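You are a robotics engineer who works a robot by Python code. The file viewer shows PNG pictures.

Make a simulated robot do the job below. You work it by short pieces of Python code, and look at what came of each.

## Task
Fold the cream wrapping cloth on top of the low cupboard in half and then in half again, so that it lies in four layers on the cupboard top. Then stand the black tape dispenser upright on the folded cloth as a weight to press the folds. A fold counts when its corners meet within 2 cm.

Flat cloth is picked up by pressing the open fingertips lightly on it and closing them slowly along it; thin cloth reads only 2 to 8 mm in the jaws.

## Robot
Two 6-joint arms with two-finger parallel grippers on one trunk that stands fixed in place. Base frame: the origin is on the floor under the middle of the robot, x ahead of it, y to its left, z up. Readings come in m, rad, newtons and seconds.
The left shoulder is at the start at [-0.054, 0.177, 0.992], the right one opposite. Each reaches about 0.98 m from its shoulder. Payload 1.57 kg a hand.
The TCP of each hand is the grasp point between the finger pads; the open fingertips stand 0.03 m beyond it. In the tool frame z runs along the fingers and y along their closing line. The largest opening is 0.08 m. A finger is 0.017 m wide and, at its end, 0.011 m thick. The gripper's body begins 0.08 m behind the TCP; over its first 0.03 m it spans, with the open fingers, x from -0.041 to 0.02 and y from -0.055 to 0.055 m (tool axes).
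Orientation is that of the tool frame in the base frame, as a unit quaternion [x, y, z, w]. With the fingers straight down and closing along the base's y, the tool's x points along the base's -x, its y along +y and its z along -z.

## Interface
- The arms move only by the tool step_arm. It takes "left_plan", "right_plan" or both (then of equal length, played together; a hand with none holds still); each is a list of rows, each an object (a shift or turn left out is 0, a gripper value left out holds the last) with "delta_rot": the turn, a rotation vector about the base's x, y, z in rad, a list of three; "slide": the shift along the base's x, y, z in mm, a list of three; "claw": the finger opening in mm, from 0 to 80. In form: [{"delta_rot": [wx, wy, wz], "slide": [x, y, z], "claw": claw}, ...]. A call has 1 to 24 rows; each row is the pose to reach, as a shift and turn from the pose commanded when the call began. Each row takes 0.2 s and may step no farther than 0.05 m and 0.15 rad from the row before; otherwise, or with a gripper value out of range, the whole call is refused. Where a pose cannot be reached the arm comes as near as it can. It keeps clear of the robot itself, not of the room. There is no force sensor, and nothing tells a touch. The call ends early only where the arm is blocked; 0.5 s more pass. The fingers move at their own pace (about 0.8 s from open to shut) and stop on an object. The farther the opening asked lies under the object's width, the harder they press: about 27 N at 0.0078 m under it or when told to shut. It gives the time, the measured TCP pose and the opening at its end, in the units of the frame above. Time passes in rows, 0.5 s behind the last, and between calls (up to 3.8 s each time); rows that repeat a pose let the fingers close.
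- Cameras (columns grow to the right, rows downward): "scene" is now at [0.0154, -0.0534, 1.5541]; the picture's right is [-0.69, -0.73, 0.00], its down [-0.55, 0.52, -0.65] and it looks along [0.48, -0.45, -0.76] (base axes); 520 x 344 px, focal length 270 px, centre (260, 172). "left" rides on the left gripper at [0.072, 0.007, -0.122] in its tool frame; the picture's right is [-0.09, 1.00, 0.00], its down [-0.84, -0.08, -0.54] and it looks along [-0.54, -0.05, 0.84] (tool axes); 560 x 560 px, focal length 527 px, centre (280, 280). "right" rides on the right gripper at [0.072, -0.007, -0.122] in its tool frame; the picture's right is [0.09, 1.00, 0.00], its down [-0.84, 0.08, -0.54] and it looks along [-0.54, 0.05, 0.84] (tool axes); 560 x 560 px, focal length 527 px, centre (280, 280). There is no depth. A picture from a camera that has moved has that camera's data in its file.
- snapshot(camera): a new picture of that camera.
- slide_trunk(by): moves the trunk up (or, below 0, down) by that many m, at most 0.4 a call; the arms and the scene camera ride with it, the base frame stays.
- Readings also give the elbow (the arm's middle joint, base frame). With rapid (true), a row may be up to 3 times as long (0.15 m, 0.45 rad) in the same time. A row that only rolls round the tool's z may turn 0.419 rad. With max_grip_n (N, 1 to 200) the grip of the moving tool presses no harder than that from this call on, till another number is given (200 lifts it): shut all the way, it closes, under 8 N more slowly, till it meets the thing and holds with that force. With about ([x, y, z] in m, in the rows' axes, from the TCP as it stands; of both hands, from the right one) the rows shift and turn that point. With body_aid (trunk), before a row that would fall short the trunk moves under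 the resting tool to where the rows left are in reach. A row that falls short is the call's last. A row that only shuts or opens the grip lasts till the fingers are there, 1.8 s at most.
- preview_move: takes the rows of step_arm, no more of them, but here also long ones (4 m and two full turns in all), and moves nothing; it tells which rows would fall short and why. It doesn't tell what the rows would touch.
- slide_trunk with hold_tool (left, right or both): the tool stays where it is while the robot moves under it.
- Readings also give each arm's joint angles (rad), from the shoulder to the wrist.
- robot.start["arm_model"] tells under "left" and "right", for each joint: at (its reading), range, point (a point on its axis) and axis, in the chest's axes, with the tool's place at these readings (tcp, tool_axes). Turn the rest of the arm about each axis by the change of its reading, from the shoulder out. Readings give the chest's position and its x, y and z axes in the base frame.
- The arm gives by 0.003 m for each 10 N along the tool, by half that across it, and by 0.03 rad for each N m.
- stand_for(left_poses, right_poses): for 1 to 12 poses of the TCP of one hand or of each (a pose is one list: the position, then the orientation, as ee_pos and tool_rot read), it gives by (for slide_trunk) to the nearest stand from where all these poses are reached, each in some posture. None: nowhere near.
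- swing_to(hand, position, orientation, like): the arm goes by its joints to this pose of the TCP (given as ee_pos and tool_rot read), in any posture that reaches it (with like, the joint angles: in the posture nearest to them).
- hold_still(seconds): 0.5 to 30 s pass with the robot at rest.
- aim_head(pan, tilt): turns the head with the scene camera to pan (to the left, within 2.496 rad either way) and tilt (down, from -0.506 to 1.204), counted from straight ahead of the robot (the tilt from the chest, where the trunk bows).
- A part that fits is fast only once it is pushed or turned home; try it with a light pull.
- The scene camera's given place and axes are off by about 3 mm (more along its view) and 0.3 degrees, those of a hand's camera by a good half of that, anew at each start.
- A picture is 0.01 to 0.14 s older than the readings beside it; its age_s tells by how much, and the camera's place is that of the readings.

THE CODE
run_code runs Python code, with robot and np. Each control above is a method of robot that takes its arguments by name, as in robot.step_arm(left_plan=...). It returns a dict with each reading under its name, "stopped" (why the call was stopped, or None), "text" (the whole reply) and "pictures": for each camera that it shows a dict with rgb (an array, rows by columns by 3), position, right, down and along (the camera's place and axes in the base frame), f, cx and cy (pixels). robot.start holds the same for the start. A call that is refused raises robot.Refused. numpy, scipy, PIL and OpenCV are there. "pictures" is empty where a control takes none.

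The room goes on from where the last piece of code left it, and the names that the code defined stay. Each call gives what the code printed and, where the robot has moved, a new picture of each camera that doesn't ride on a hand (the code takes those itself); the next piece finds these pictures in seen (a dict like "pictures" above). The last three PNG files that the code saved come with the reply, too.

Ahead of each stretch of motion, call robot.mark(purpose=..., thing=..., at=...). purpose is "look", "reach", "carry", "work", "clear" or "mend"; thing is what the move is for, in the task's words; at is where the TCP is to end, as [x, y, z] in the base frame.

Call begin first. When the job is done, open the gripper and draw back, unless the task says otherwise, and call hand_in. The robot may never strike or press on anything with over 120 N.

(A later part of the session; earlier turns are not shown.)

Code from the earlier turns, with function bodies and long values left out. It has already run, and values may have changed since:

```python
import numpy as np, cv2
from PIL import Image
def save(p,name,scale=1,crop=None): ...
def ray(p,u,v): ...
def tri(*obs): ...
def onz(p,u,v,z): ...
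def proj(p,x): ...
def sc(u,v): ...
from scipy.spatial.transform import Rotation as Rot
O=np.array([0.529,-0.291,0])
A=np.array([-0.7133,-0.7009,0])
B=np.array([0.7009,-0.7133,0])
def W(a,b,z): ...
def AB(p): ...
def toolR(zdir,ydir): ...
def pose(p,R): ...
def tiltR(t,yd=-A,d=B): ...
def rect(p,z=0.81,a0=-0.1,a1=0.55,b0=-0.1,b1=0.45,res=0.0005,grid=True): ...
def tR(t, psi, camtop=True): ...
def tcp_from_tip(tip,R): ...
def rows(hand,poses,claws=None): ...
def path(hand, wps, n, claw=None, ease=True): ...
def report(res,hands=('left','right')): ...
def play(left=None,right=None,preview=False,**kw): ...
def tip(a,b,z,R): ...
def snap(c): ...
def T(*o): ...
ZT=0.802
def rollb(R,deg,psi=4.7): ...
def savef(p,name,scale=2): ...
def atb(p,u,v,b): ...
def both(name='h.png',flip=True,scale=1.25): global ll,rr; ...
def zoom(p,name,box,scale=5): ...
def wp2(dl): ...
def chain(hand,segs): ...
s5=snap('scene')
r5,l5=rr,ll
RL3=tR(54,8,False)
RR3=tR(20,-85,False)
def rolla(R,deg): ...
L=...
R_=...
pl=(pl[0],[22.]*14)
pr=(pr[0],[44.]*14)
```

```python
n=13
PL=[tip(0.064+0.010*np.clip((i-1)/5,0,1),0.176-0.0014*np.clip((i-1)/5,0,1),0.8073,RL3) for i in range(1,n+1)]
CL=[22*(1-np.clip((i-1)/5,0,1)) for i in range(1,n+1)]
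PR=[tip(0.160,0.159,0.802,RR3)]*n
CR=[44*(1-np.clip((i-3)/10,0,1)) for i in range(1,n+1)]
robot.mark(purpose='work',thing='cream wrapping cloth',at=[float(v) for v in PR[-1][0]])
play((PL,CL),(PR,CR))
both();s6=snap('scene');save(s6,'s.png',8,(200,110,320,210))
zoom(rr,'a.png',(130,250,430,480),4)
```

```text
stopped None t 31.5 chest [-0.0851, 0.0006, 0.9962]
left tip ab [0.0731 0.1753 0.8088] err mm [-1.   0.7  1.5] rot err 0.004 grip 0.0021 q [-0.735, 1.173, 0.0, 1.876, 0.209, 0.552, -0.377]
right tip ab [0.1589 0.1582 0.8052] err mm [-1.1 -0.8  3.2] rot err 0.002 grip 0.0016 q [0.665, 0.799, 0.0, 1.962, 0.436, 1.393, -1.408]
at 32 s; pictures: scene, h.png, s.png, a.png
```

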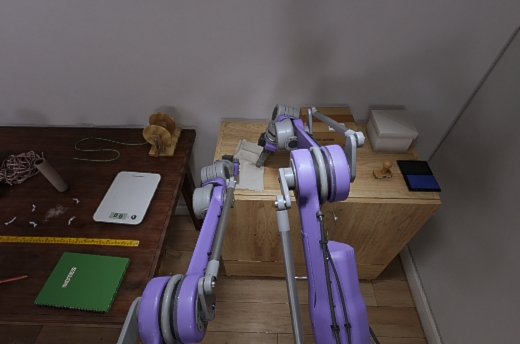

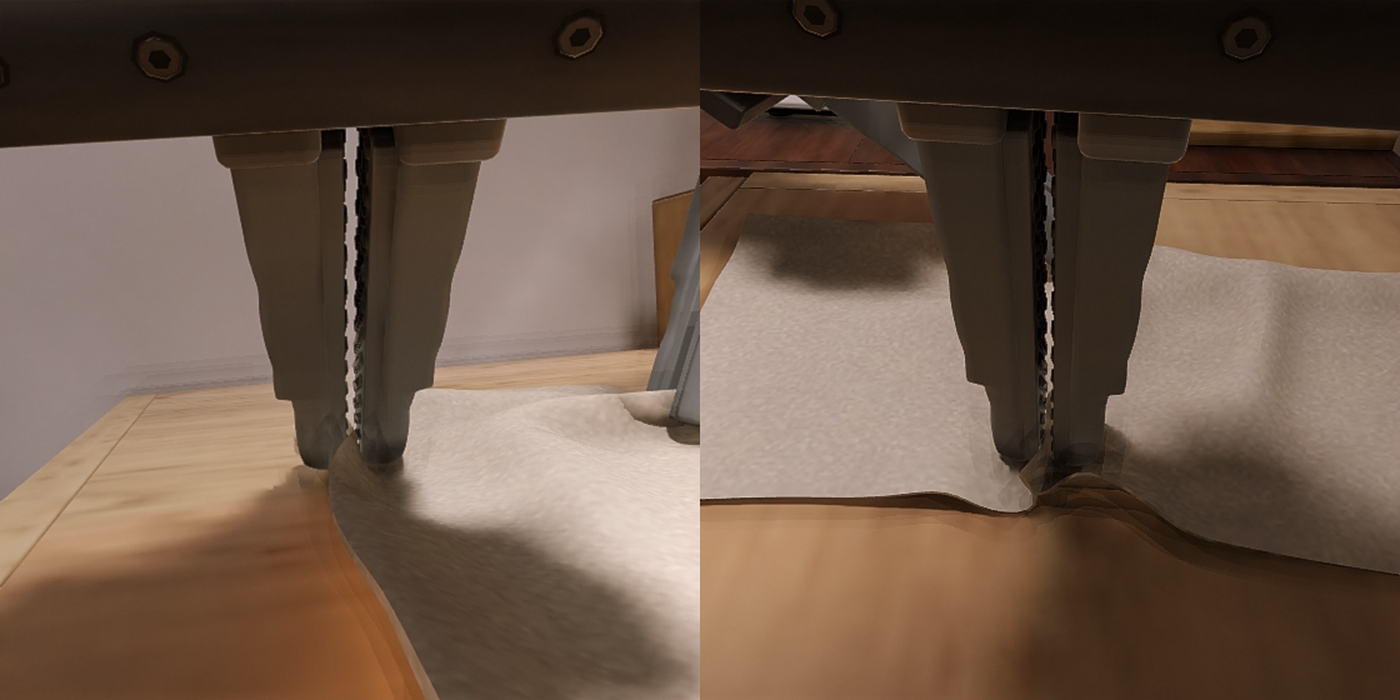

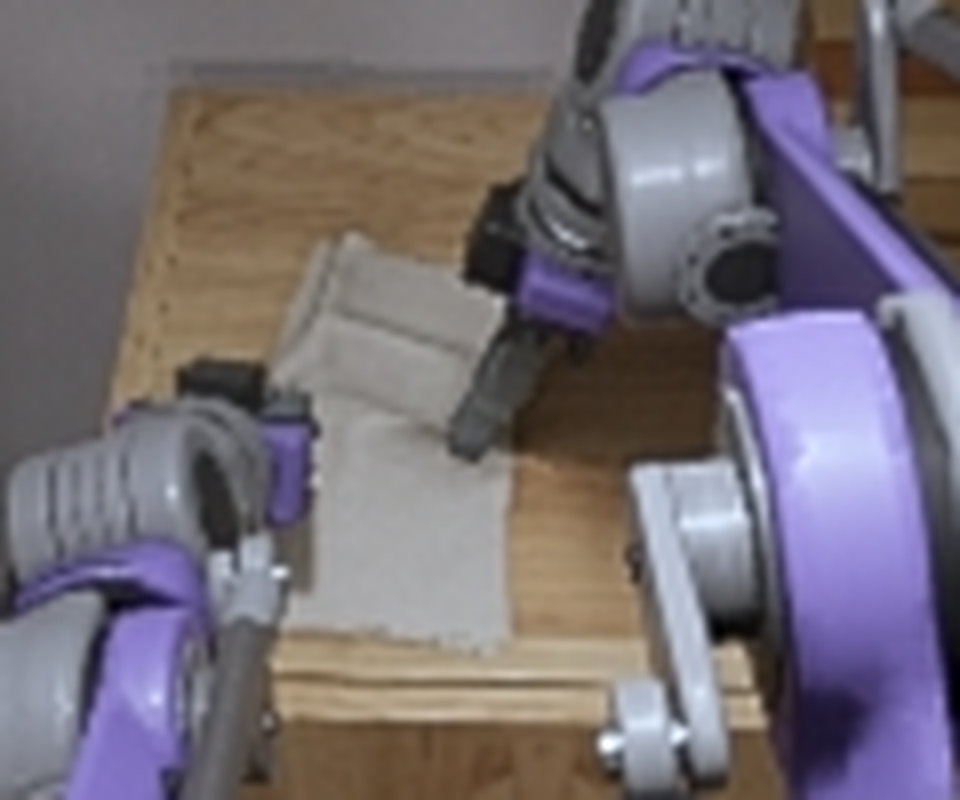

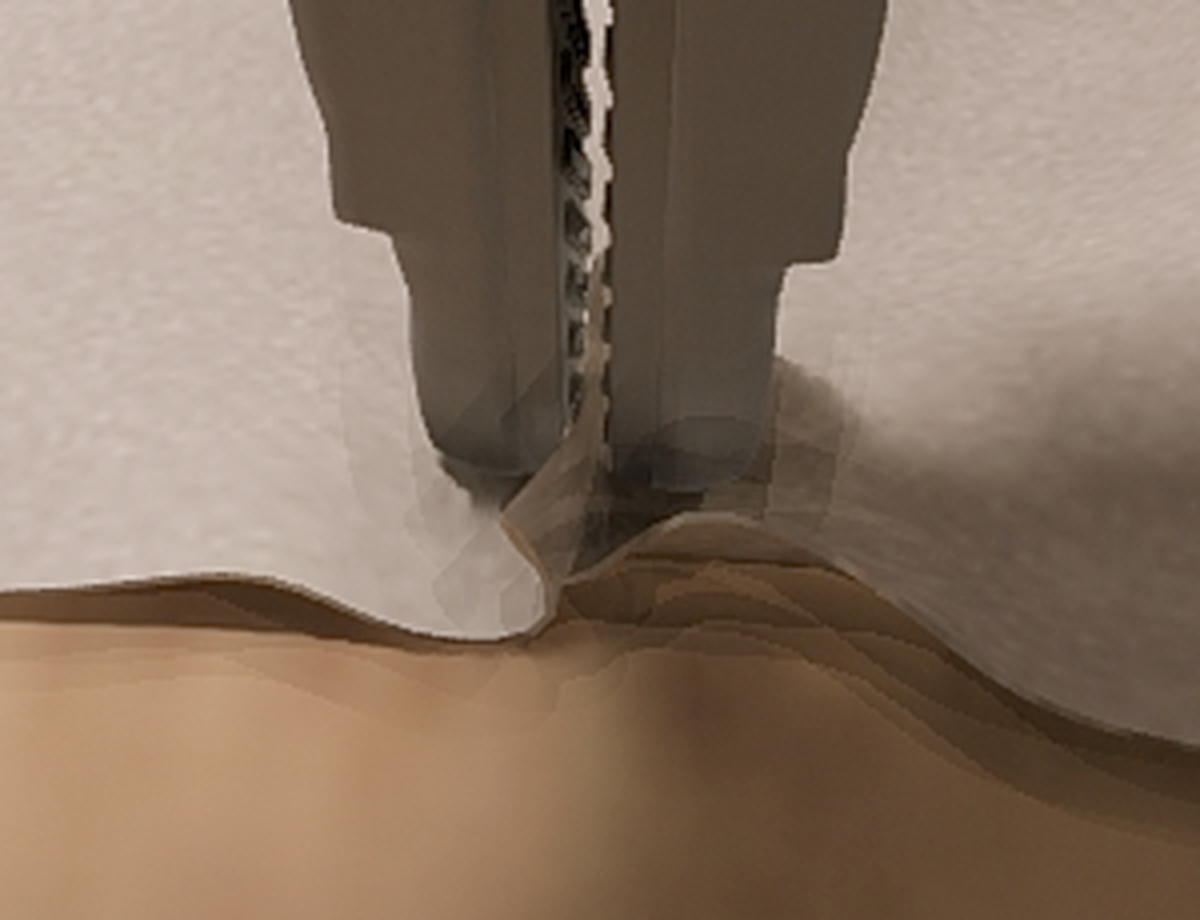

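```python
pl=path('left',[tip(0.076,0.175,0.848,RL3)],5)
pr=path('right',[tip(0.164,0.159,0.844,RR3)],5)
robot.mark(purpose='work',thing='cream wrapping cloth',at=[float(v) for v in tip(0.172,0.163,0.925,RR3)[0]])
play(pl,pr)
both();s6=snap('scene');save(s6,'s.png',8,(200,110,320,210))
zoom(rr,'a.png',(60,250,500,560),3)
```

```text
stopped None t 32.9 chest [-0.0843, -0.0004, 0.9965]
left tip ab [0.0755 0.176  0.8468] err mm [-0.6  1.  -1.2] rot err 0.003 grip 0.0022 q [-0.742, 1.107, 0.0, 1.813, 0.195, 0.552, -0.361]
right tip ab [0.1623 0.1586 0.8435] err mm [-1.7 -0.5 -0.5] rot err 0.002 grip 0.0016 q [0.675, 0.738, 0.0, 1.88, 0.436, 1.396, -1.417]
at 33 s; pictures: scene, h.png, s.png, a.png
```

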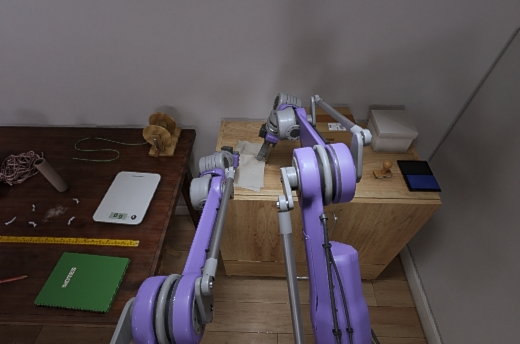

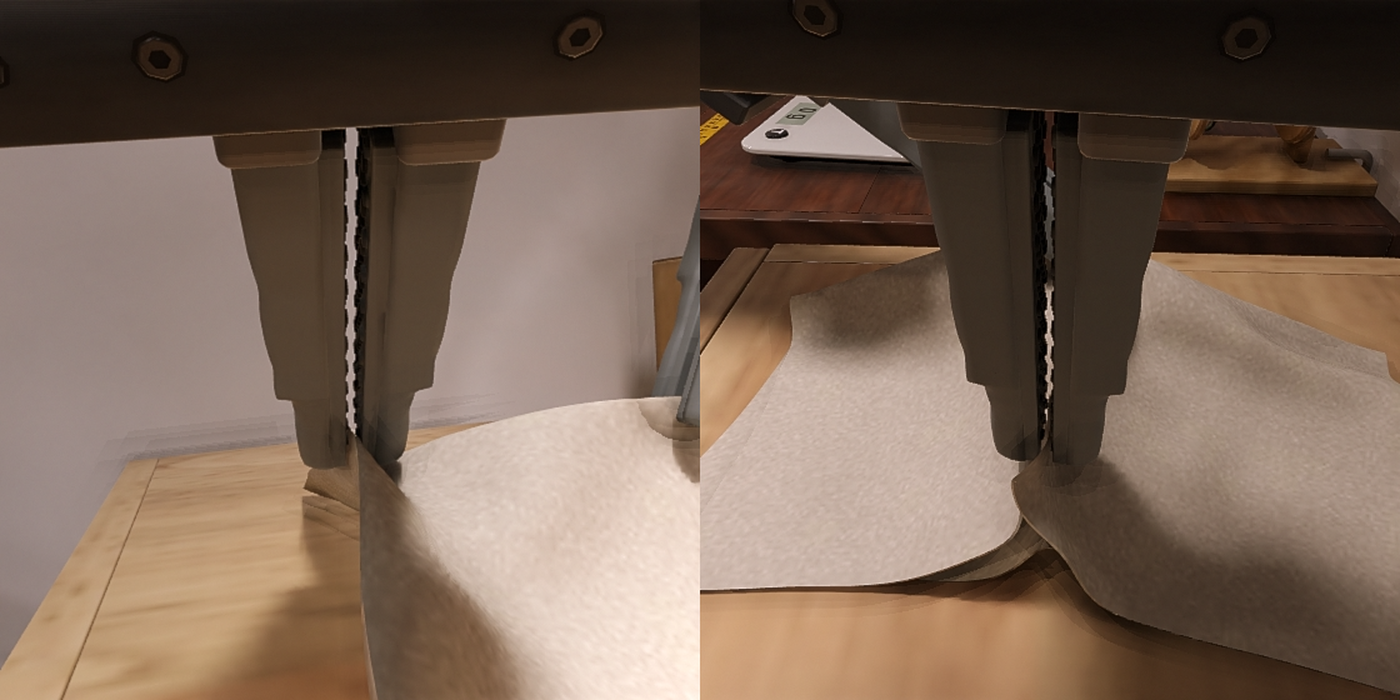

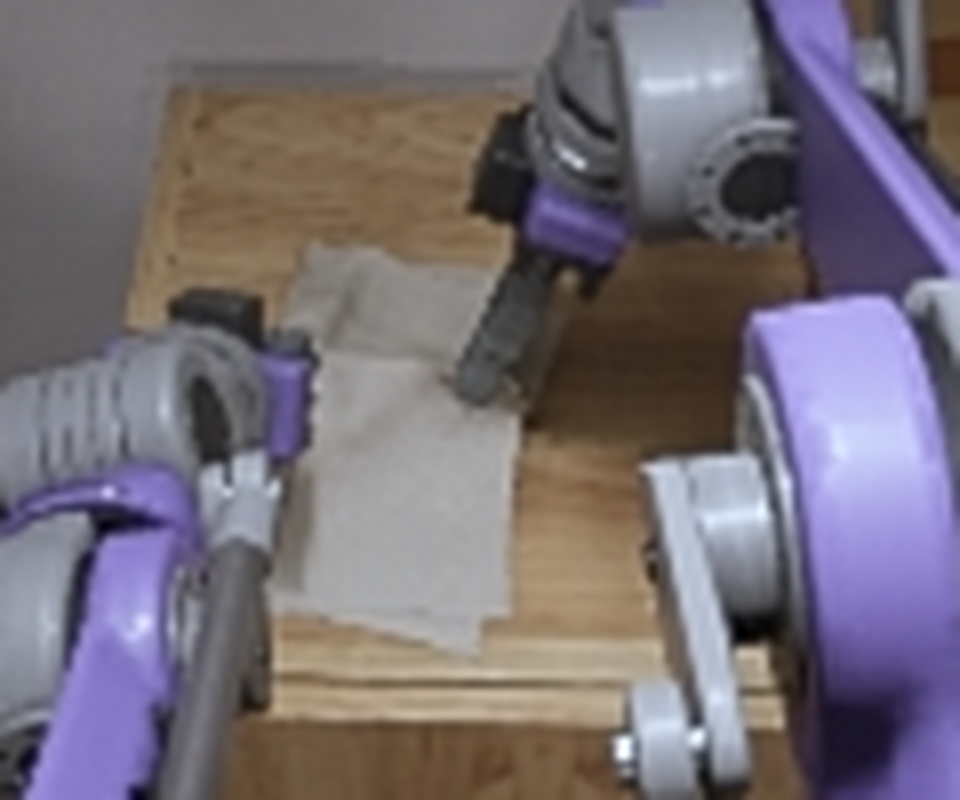

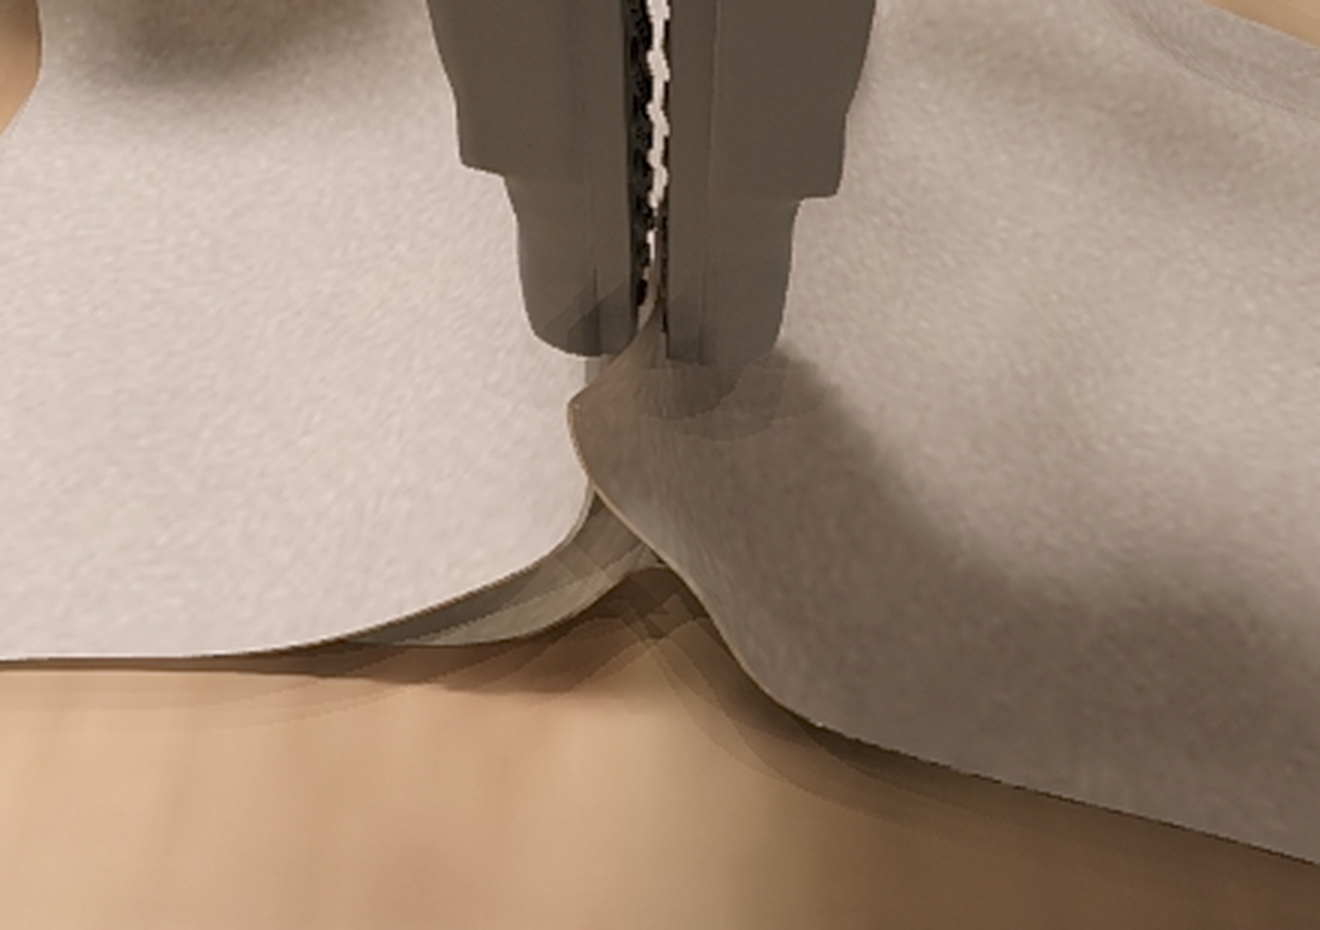

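```python
def ata(p,u,v,a):
    o,d=ray(p,u,v);t=(a-(o-O)@A)/(d@A);return AB(o+t*d).round(4)
def Z3(u,v): return 559.5-(60+u/3),559.5-(250+v/3)
print('cam',AB(rr['position']).round(3))
for nm,(u,v) in dict(inner=(660,567),topapex=(573,405),topvalley=(595,485),innerL=(450,645),topL=(100,658),topR=(1100,800),tipL=(600,355)).items():
    print(nm,[ata(rr,*Z3(u,v),a) for a in(0.165,0.175,0.185)])
kw=dict(z=ZT+0.001,a0=-0.03,a1=0.27,b0=-0.02,b1=0.34,res=0.0005)
Image.fromarray(np.hstack([rect(p,**kw) for p in(s5,s6,rr)])).save('c.png')
zoom(rr,'a.png',(150,340,400,540),5)
zoom(ll,'b.png',(180,280,560,560),3)
```

```text
cam [0.282 0.154 0.961]
inner [array([0.165 , 0.1595, 0.8001]), array([0.175 , 0.159 , 0.8139]), array([0.185 , 0.1585, 0.8277])]
topapex [array([0.165 , 0.149 , 0.8288]), array([0.175 , 0.1494, 0.8401]), array([0.185 , 0.1498, 0.8515])]
topvalley [array([0.165 , 0.1515, 0.8153]), array([0.175 , 0.1517, 0.8278]), array([0.185 , 0.1519, 0.8403])]
innerL [array([0.165 , 0.1334, 0.7833]), array([0.175 , 0.1352, 0.7985]), array([0.185 , 0.1369, 0.8138])]
topL [array([0.165 , 0.0887, 0.7793]), array([0.175 , 0.0943, 0.7949]), array([0.185 , 0.0998, 0.8105])]
topR [array([0.165 , 0.2235, 0.748 ]), array([0.175 , 0.2175, 0.7663]), array([0.185 , 0.2116, 0.7845])]
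tipL [array([0.165 , 0.1519, 0.8368]), array([0.175 , 0.1521, 0.8474]), array([0.185 , 0.1522, 0.8581])]
at 33 s; pictures: c.png, a.png, b.png
```

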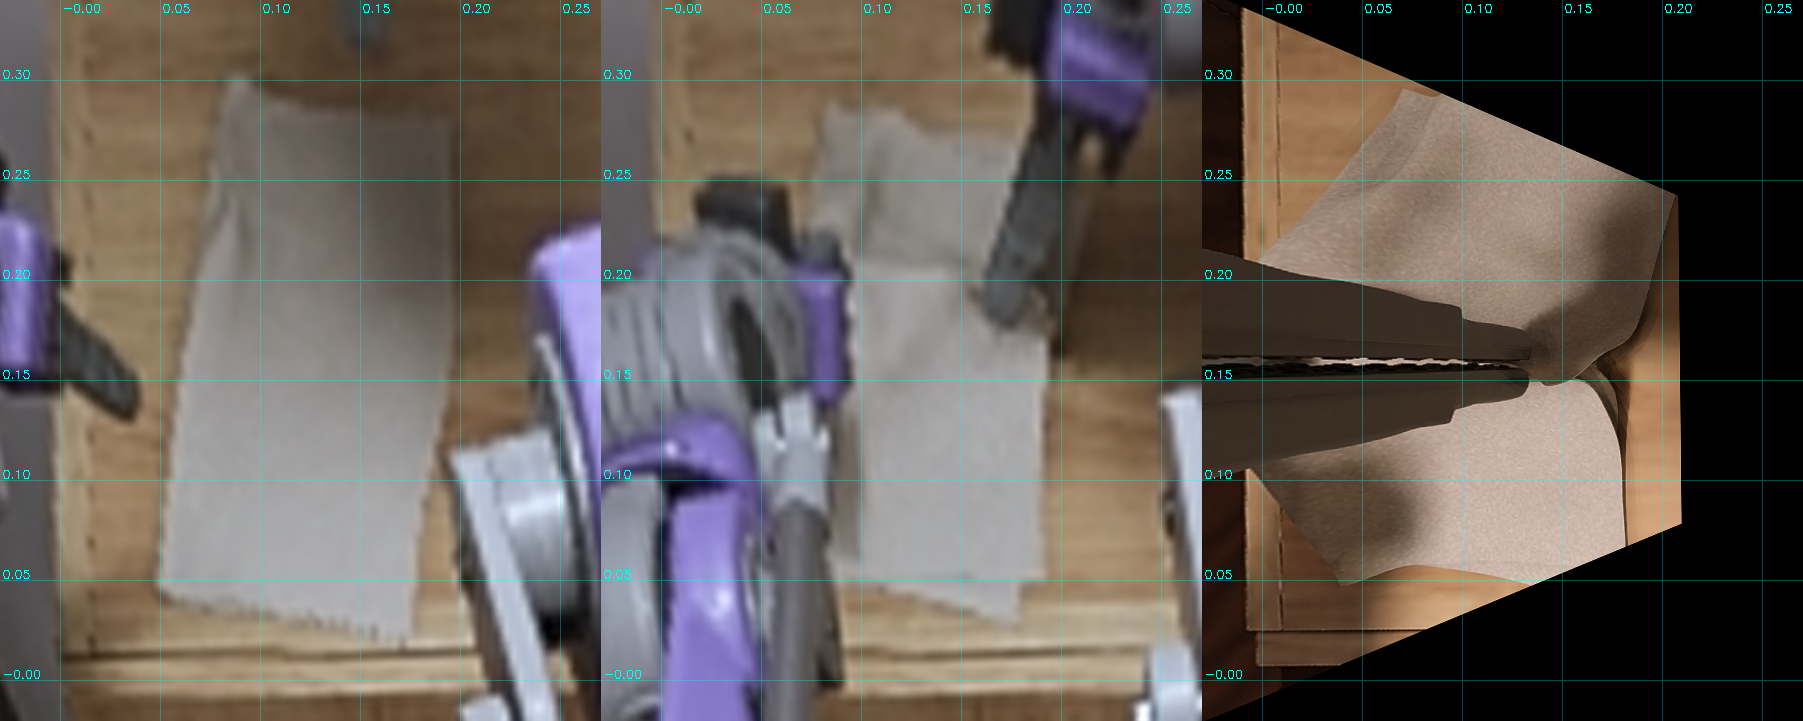

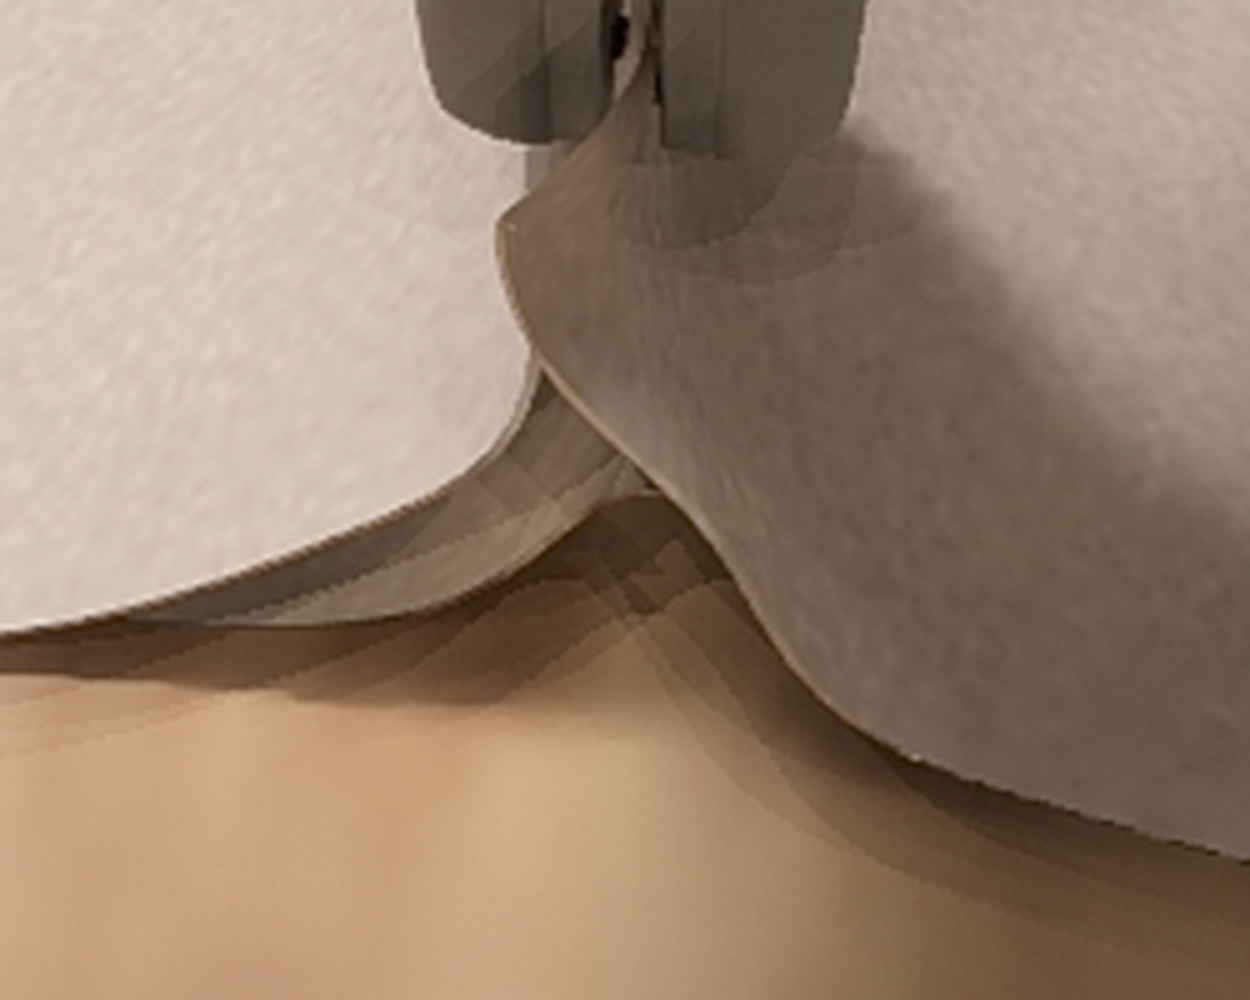

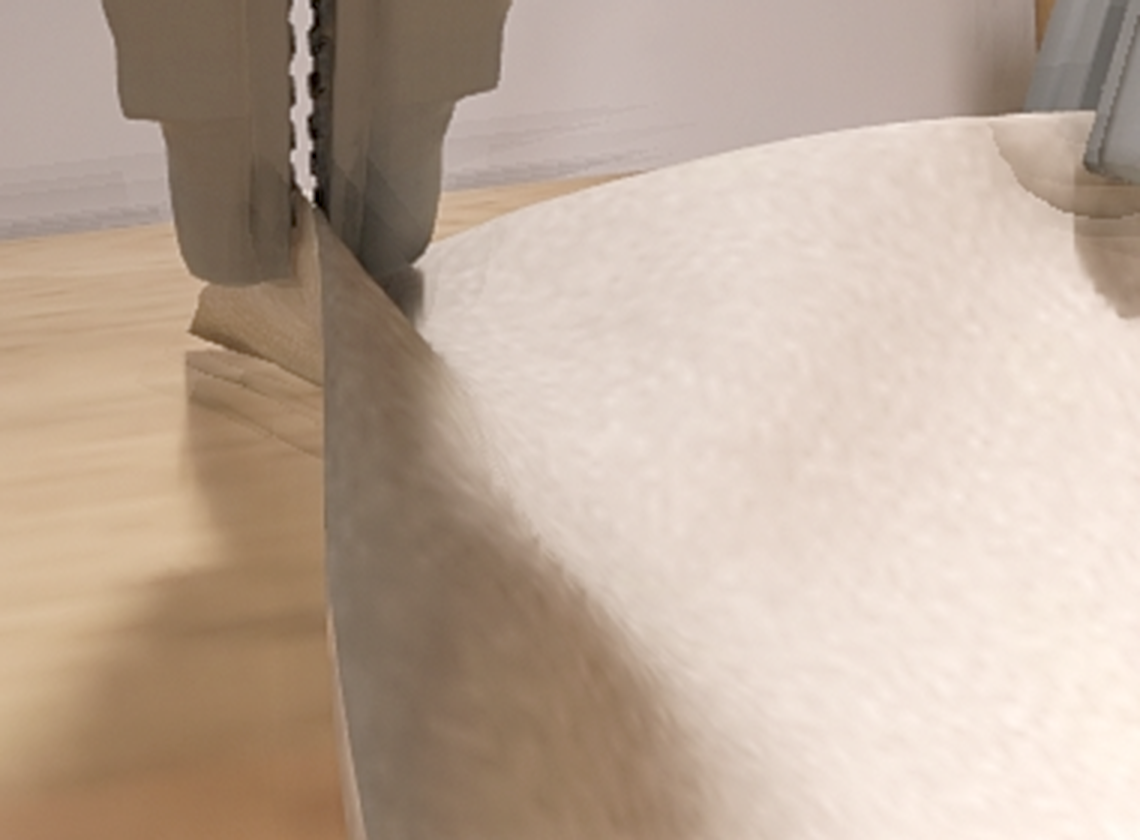

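```python
pl=path('left',[tip(0.087,0.174,0.895,RL3)],7)
pr=path('right',[tip(0.164,0.159,0.850,RR3)],7)
robot.mark(purpose='mend',thing='cream wrapping cloth',at=[float(v) for v in pl[0][-1][0]])
play(pl,pr)
both();s6=snap('scene');save(s6,'s.png',8,(200,110,320,210))
zoom(rr,'a.png',(60,250,500,560),3)
```

```text
stopped None t 34.8 chest [-0.0844, -0.0004, 0.9965]
left tip ab [0.088  0.1744 0.8956] err mm [0.9 0.4 0.6] rot err 0.003 grip 0.0022 q [-0.764, 1.035, 0.0, 1.738, 0.161, 0.546, -0.319]
right tip ab [0.1632 0.158  0.8499] err mm [-0.8 -1.  -0.1] rot err 0.001 grip 0.0016 q [0.677, 0.733, 0.0, 1.864, 0.438, 1.398, -1.419]
at 35 s; pictures: scene, h.png, s.png, a.png
```

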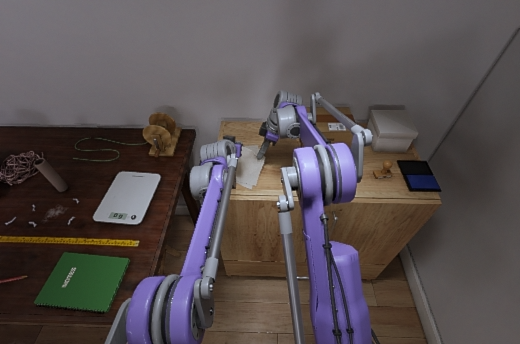

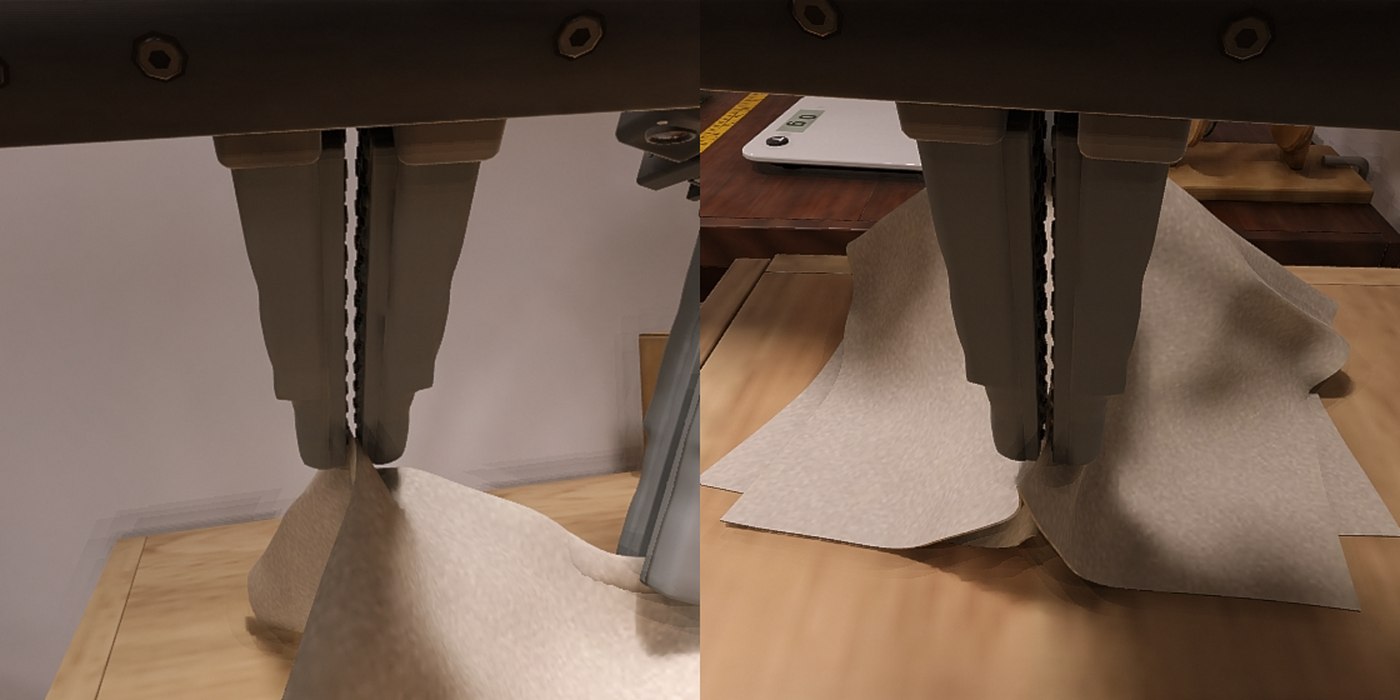

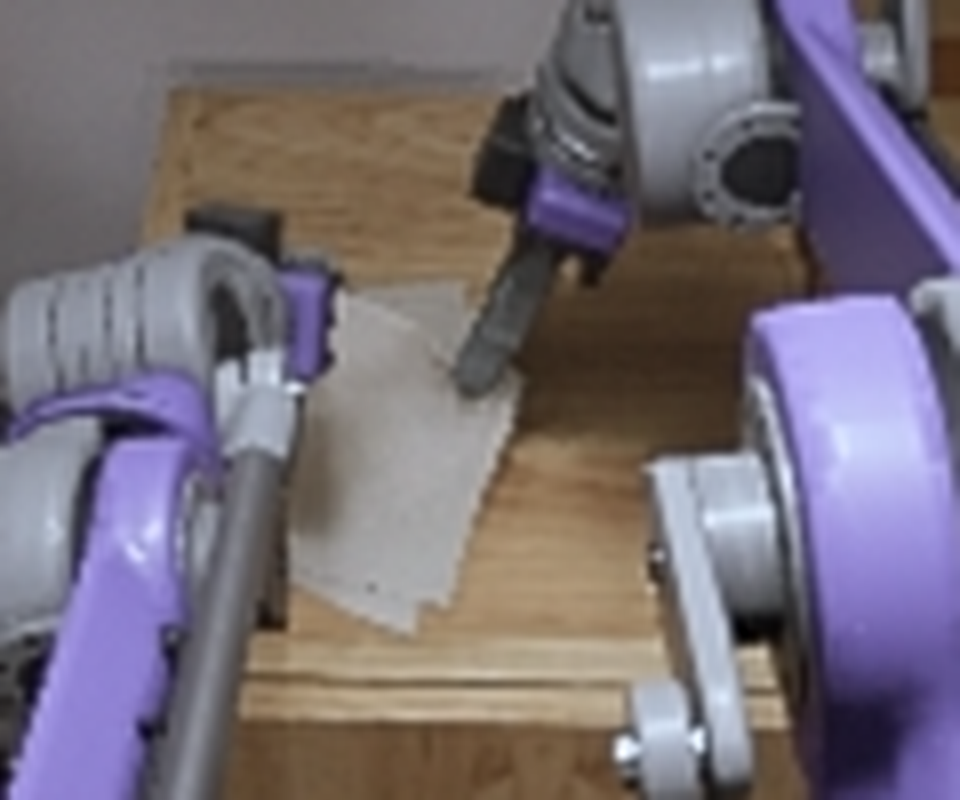

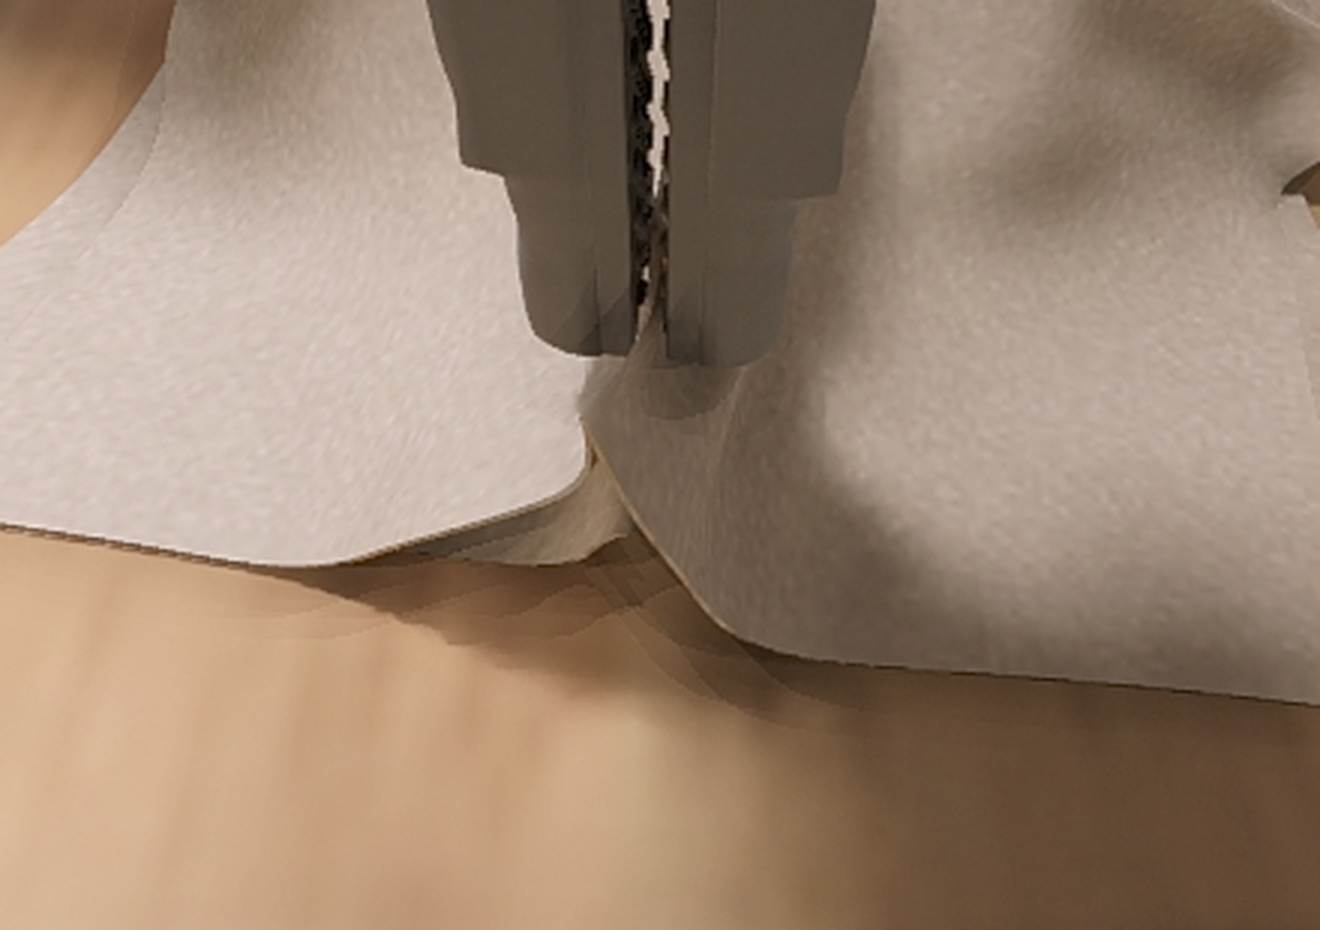

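```python
print('cam',AB(rr['position']).round(3))
for nm,(u,v) in dict(inner=(620,535),topapex=(581,415),innerL=(560,566),topL=(300,567),topR=(770,650)).items():
    print(nm,[ata(rr,*Z3(u,v),a) for a in(0.16,0.17,0.18)])
def F(u,v,off=700): return 559.5-(u-off)/1.25,559.5-v/1.25
for nm,(u,v) in dict(nb=(698,487),nt=(720,521),ft=(1360,610),fb=(1402,536)).items(): print(nm,AB(onz(rr,*F(u,v),0.803)).round(3))
Image.fromarray(np.hstack([rect(p,**kw) for p in(s6,rr)])).save('c.png')
zoom(rr,'a.png',(0,100,560,520),3)
zoom(ll,'b.png',(130,300,560,560),3)
```

```text
cam [0.283 0.154 0.968]
inner [array([0.16  , 0.155 , 0.8041]), array([0.17  , 0.155 , 0.8174]), array([0.18  , 0.1549, 0.8306])]
topapex [array([0.16  , 0.1501, 0.8263]), array([0.17  , 0.1505, 0.8378]), array([0.18  , 0.1508, 0.8492])]
innerL [array([0.16  , 0.1475, 0.7975]), array([0.17  , 0.148 , 0.8114]), array([0.18  , 0.1486, 0.8252])]
topL [array([0.16  , 0.1144, 0.7964]), array([0.17  , 0.1177, 0.8103]), array([0.18  , 0.1209, 0.8242])]
topR [array([0.16  , 0.1756, 0.7799]), array([0.17  , 0.1739, 0.7951]), array([0.18  , 0.1721, 0.8104])]
nb [0.143 0.048 0.803]
nt [0.156 0.06  0.803]
ft [0.182 0.246 0.803]
fb [0.157 0.268 0.803]
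at 35 s; pictures: c.png, a.png, b.png
```

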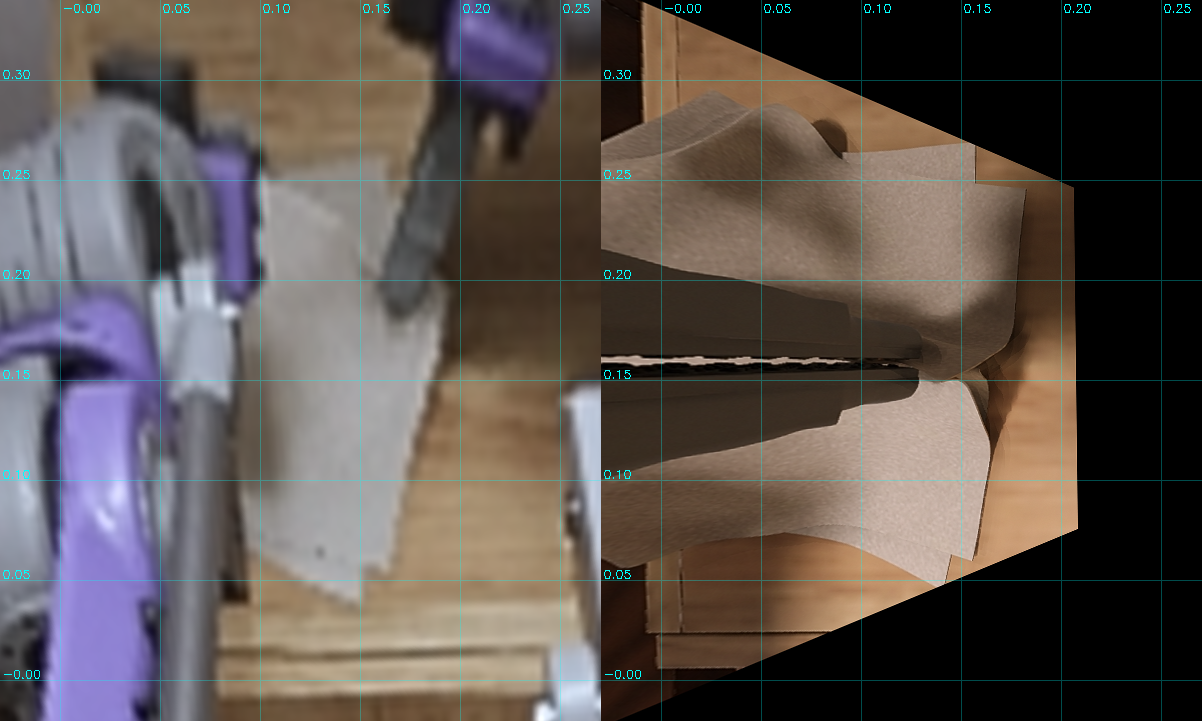

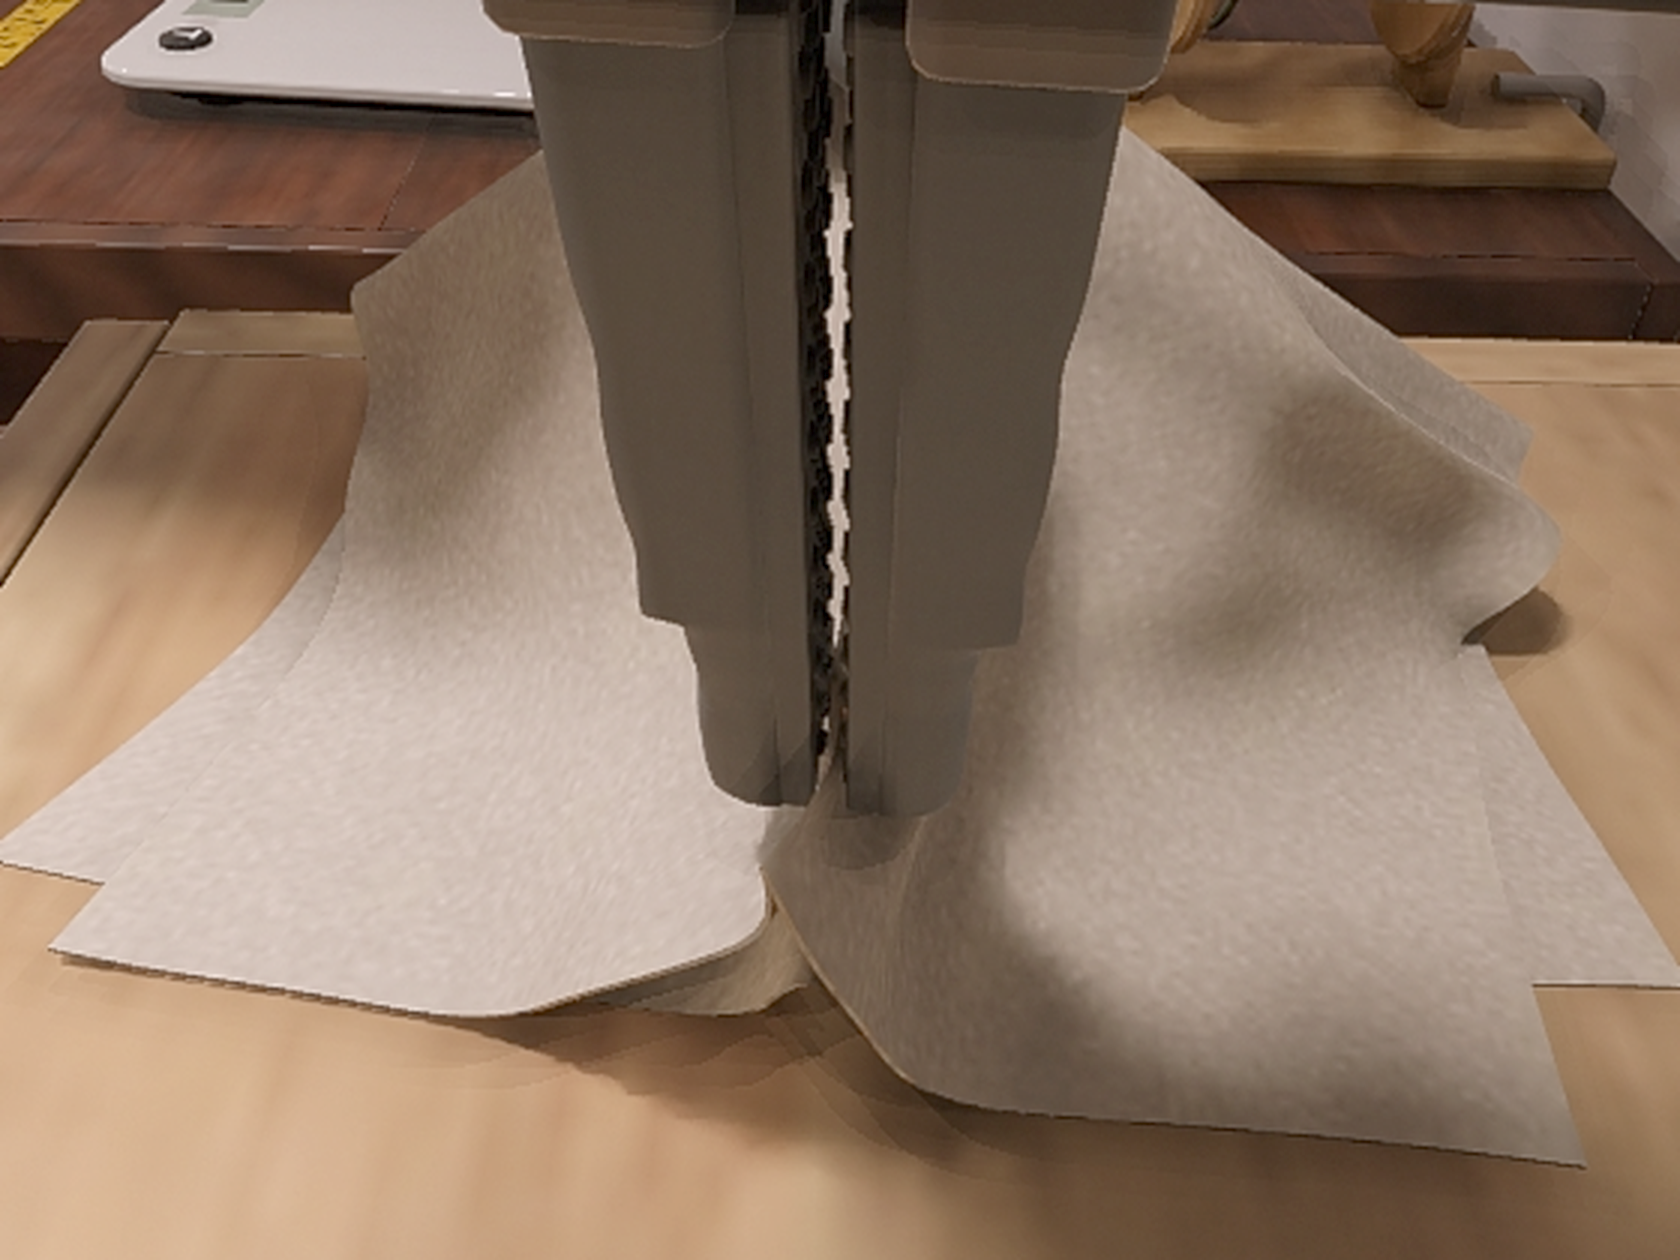

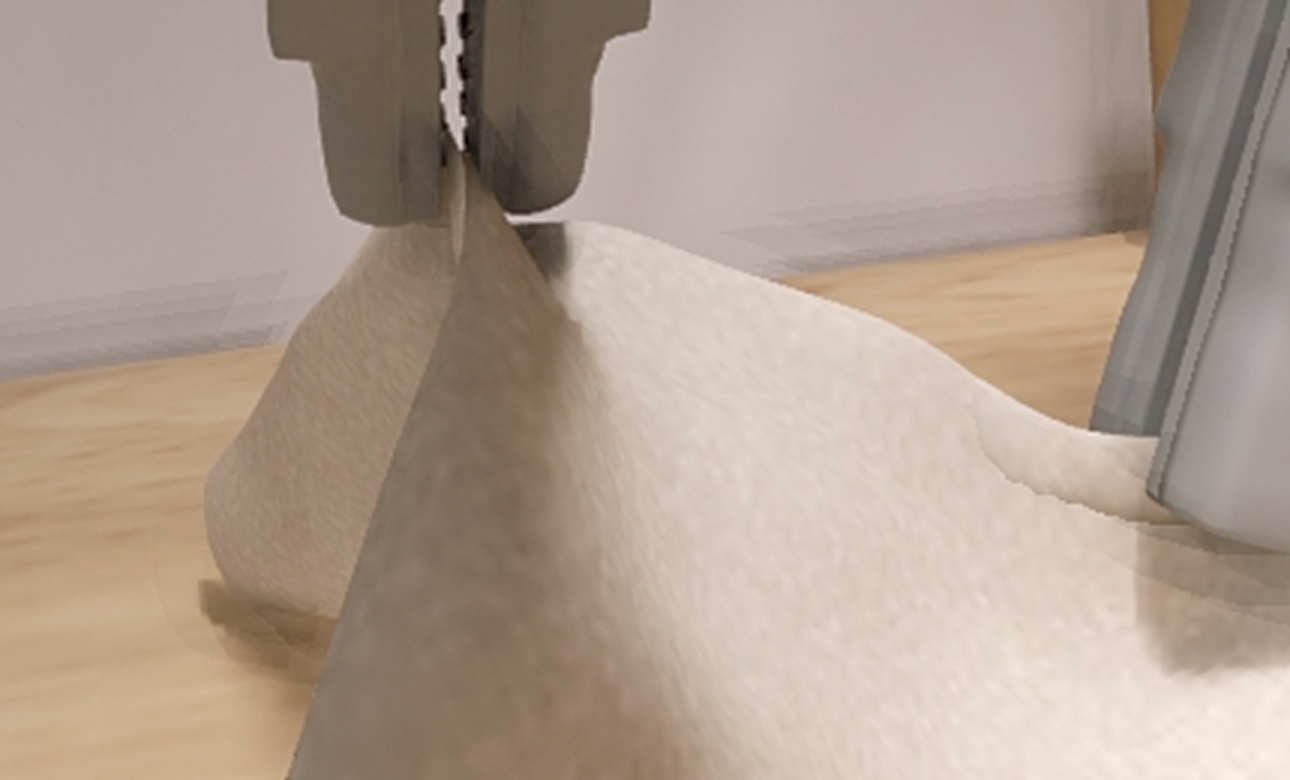

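```python
RR4=tR(55,-85,False)
PL,_=path('left',[tip(0.070,0.150,0.985,RL3)],12)
PR=[]
for i,(p,R) in enumerate(PL):
    u=(i+1)/12;u=0.5*u+0.5*(3*u*u-2*u**3)
    lt=AB(p+R.apply([0,0,0.03]));ang=np.radians(30+35*u);d=0.0895-0.002*u
    PR.append(tip(lt[0]+d*np.cos(ang),lt[1]-0.015+0.008*u,lt[2]-d*np.sin(ang),tR(20+35*u,-85,False)))
play((PL,None),(PR,None),preview=True)
print([AB(p+R.apply([0.072,0,-0.122])).round(3) for p,R in PR[::3]+PR[-1:]])
print('dispenser top',T((s5,160+748/5,60+491/5),(l4 if 'l4' in globals() else l5,0,0)) if False else '')
```

```text
every row is in reach
[array([0.285, 0.147, 0.967]), array([0.288, 0.142, 0.959]), array([0.286, 0.136, 0.948]), array([0.278, 0.131, 0.938]), array([0.272, 0.129, 0.934])]
dispenser top
at 35 s; pictures: scene
```

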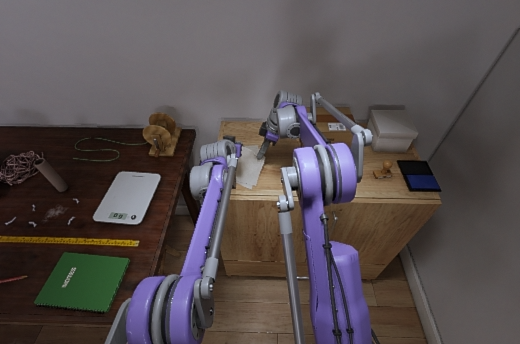

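```python
robot.mark(purpose='mend',thing='cream wrapping cloth',at=[float(v) for v in PL[-1][0]])
play((PL,None),(PR,None))
both();s6=snap('scene');save(s6,'s.png',8,(190,90,320,210))
zoom(rr,'a.png',(0,100,560,560),2)
```

```text
stopped None t 37.8 chest [-0.0842, -0.0005, 0.9966]
left tip ab [0.0703 0.1511 0.9844] err mm [ 0.2  1.1 -0.6] rot err 0.003 grip 0.0022 q [-0.75, 0.859, 0.0, 1.613, 0.183, 0.55, -0.346]
right tip ab [0.1057 0.1428 0.9056] err mm [-1.2 -0.1 -0.2] rot err 0.004 grip 0.0016 q [0.768, 0.71, 0.0, 2.035, 1.07, 1.426, -1.592]
at 39 s; pictures: scene, h.png, s.png, a.png
```

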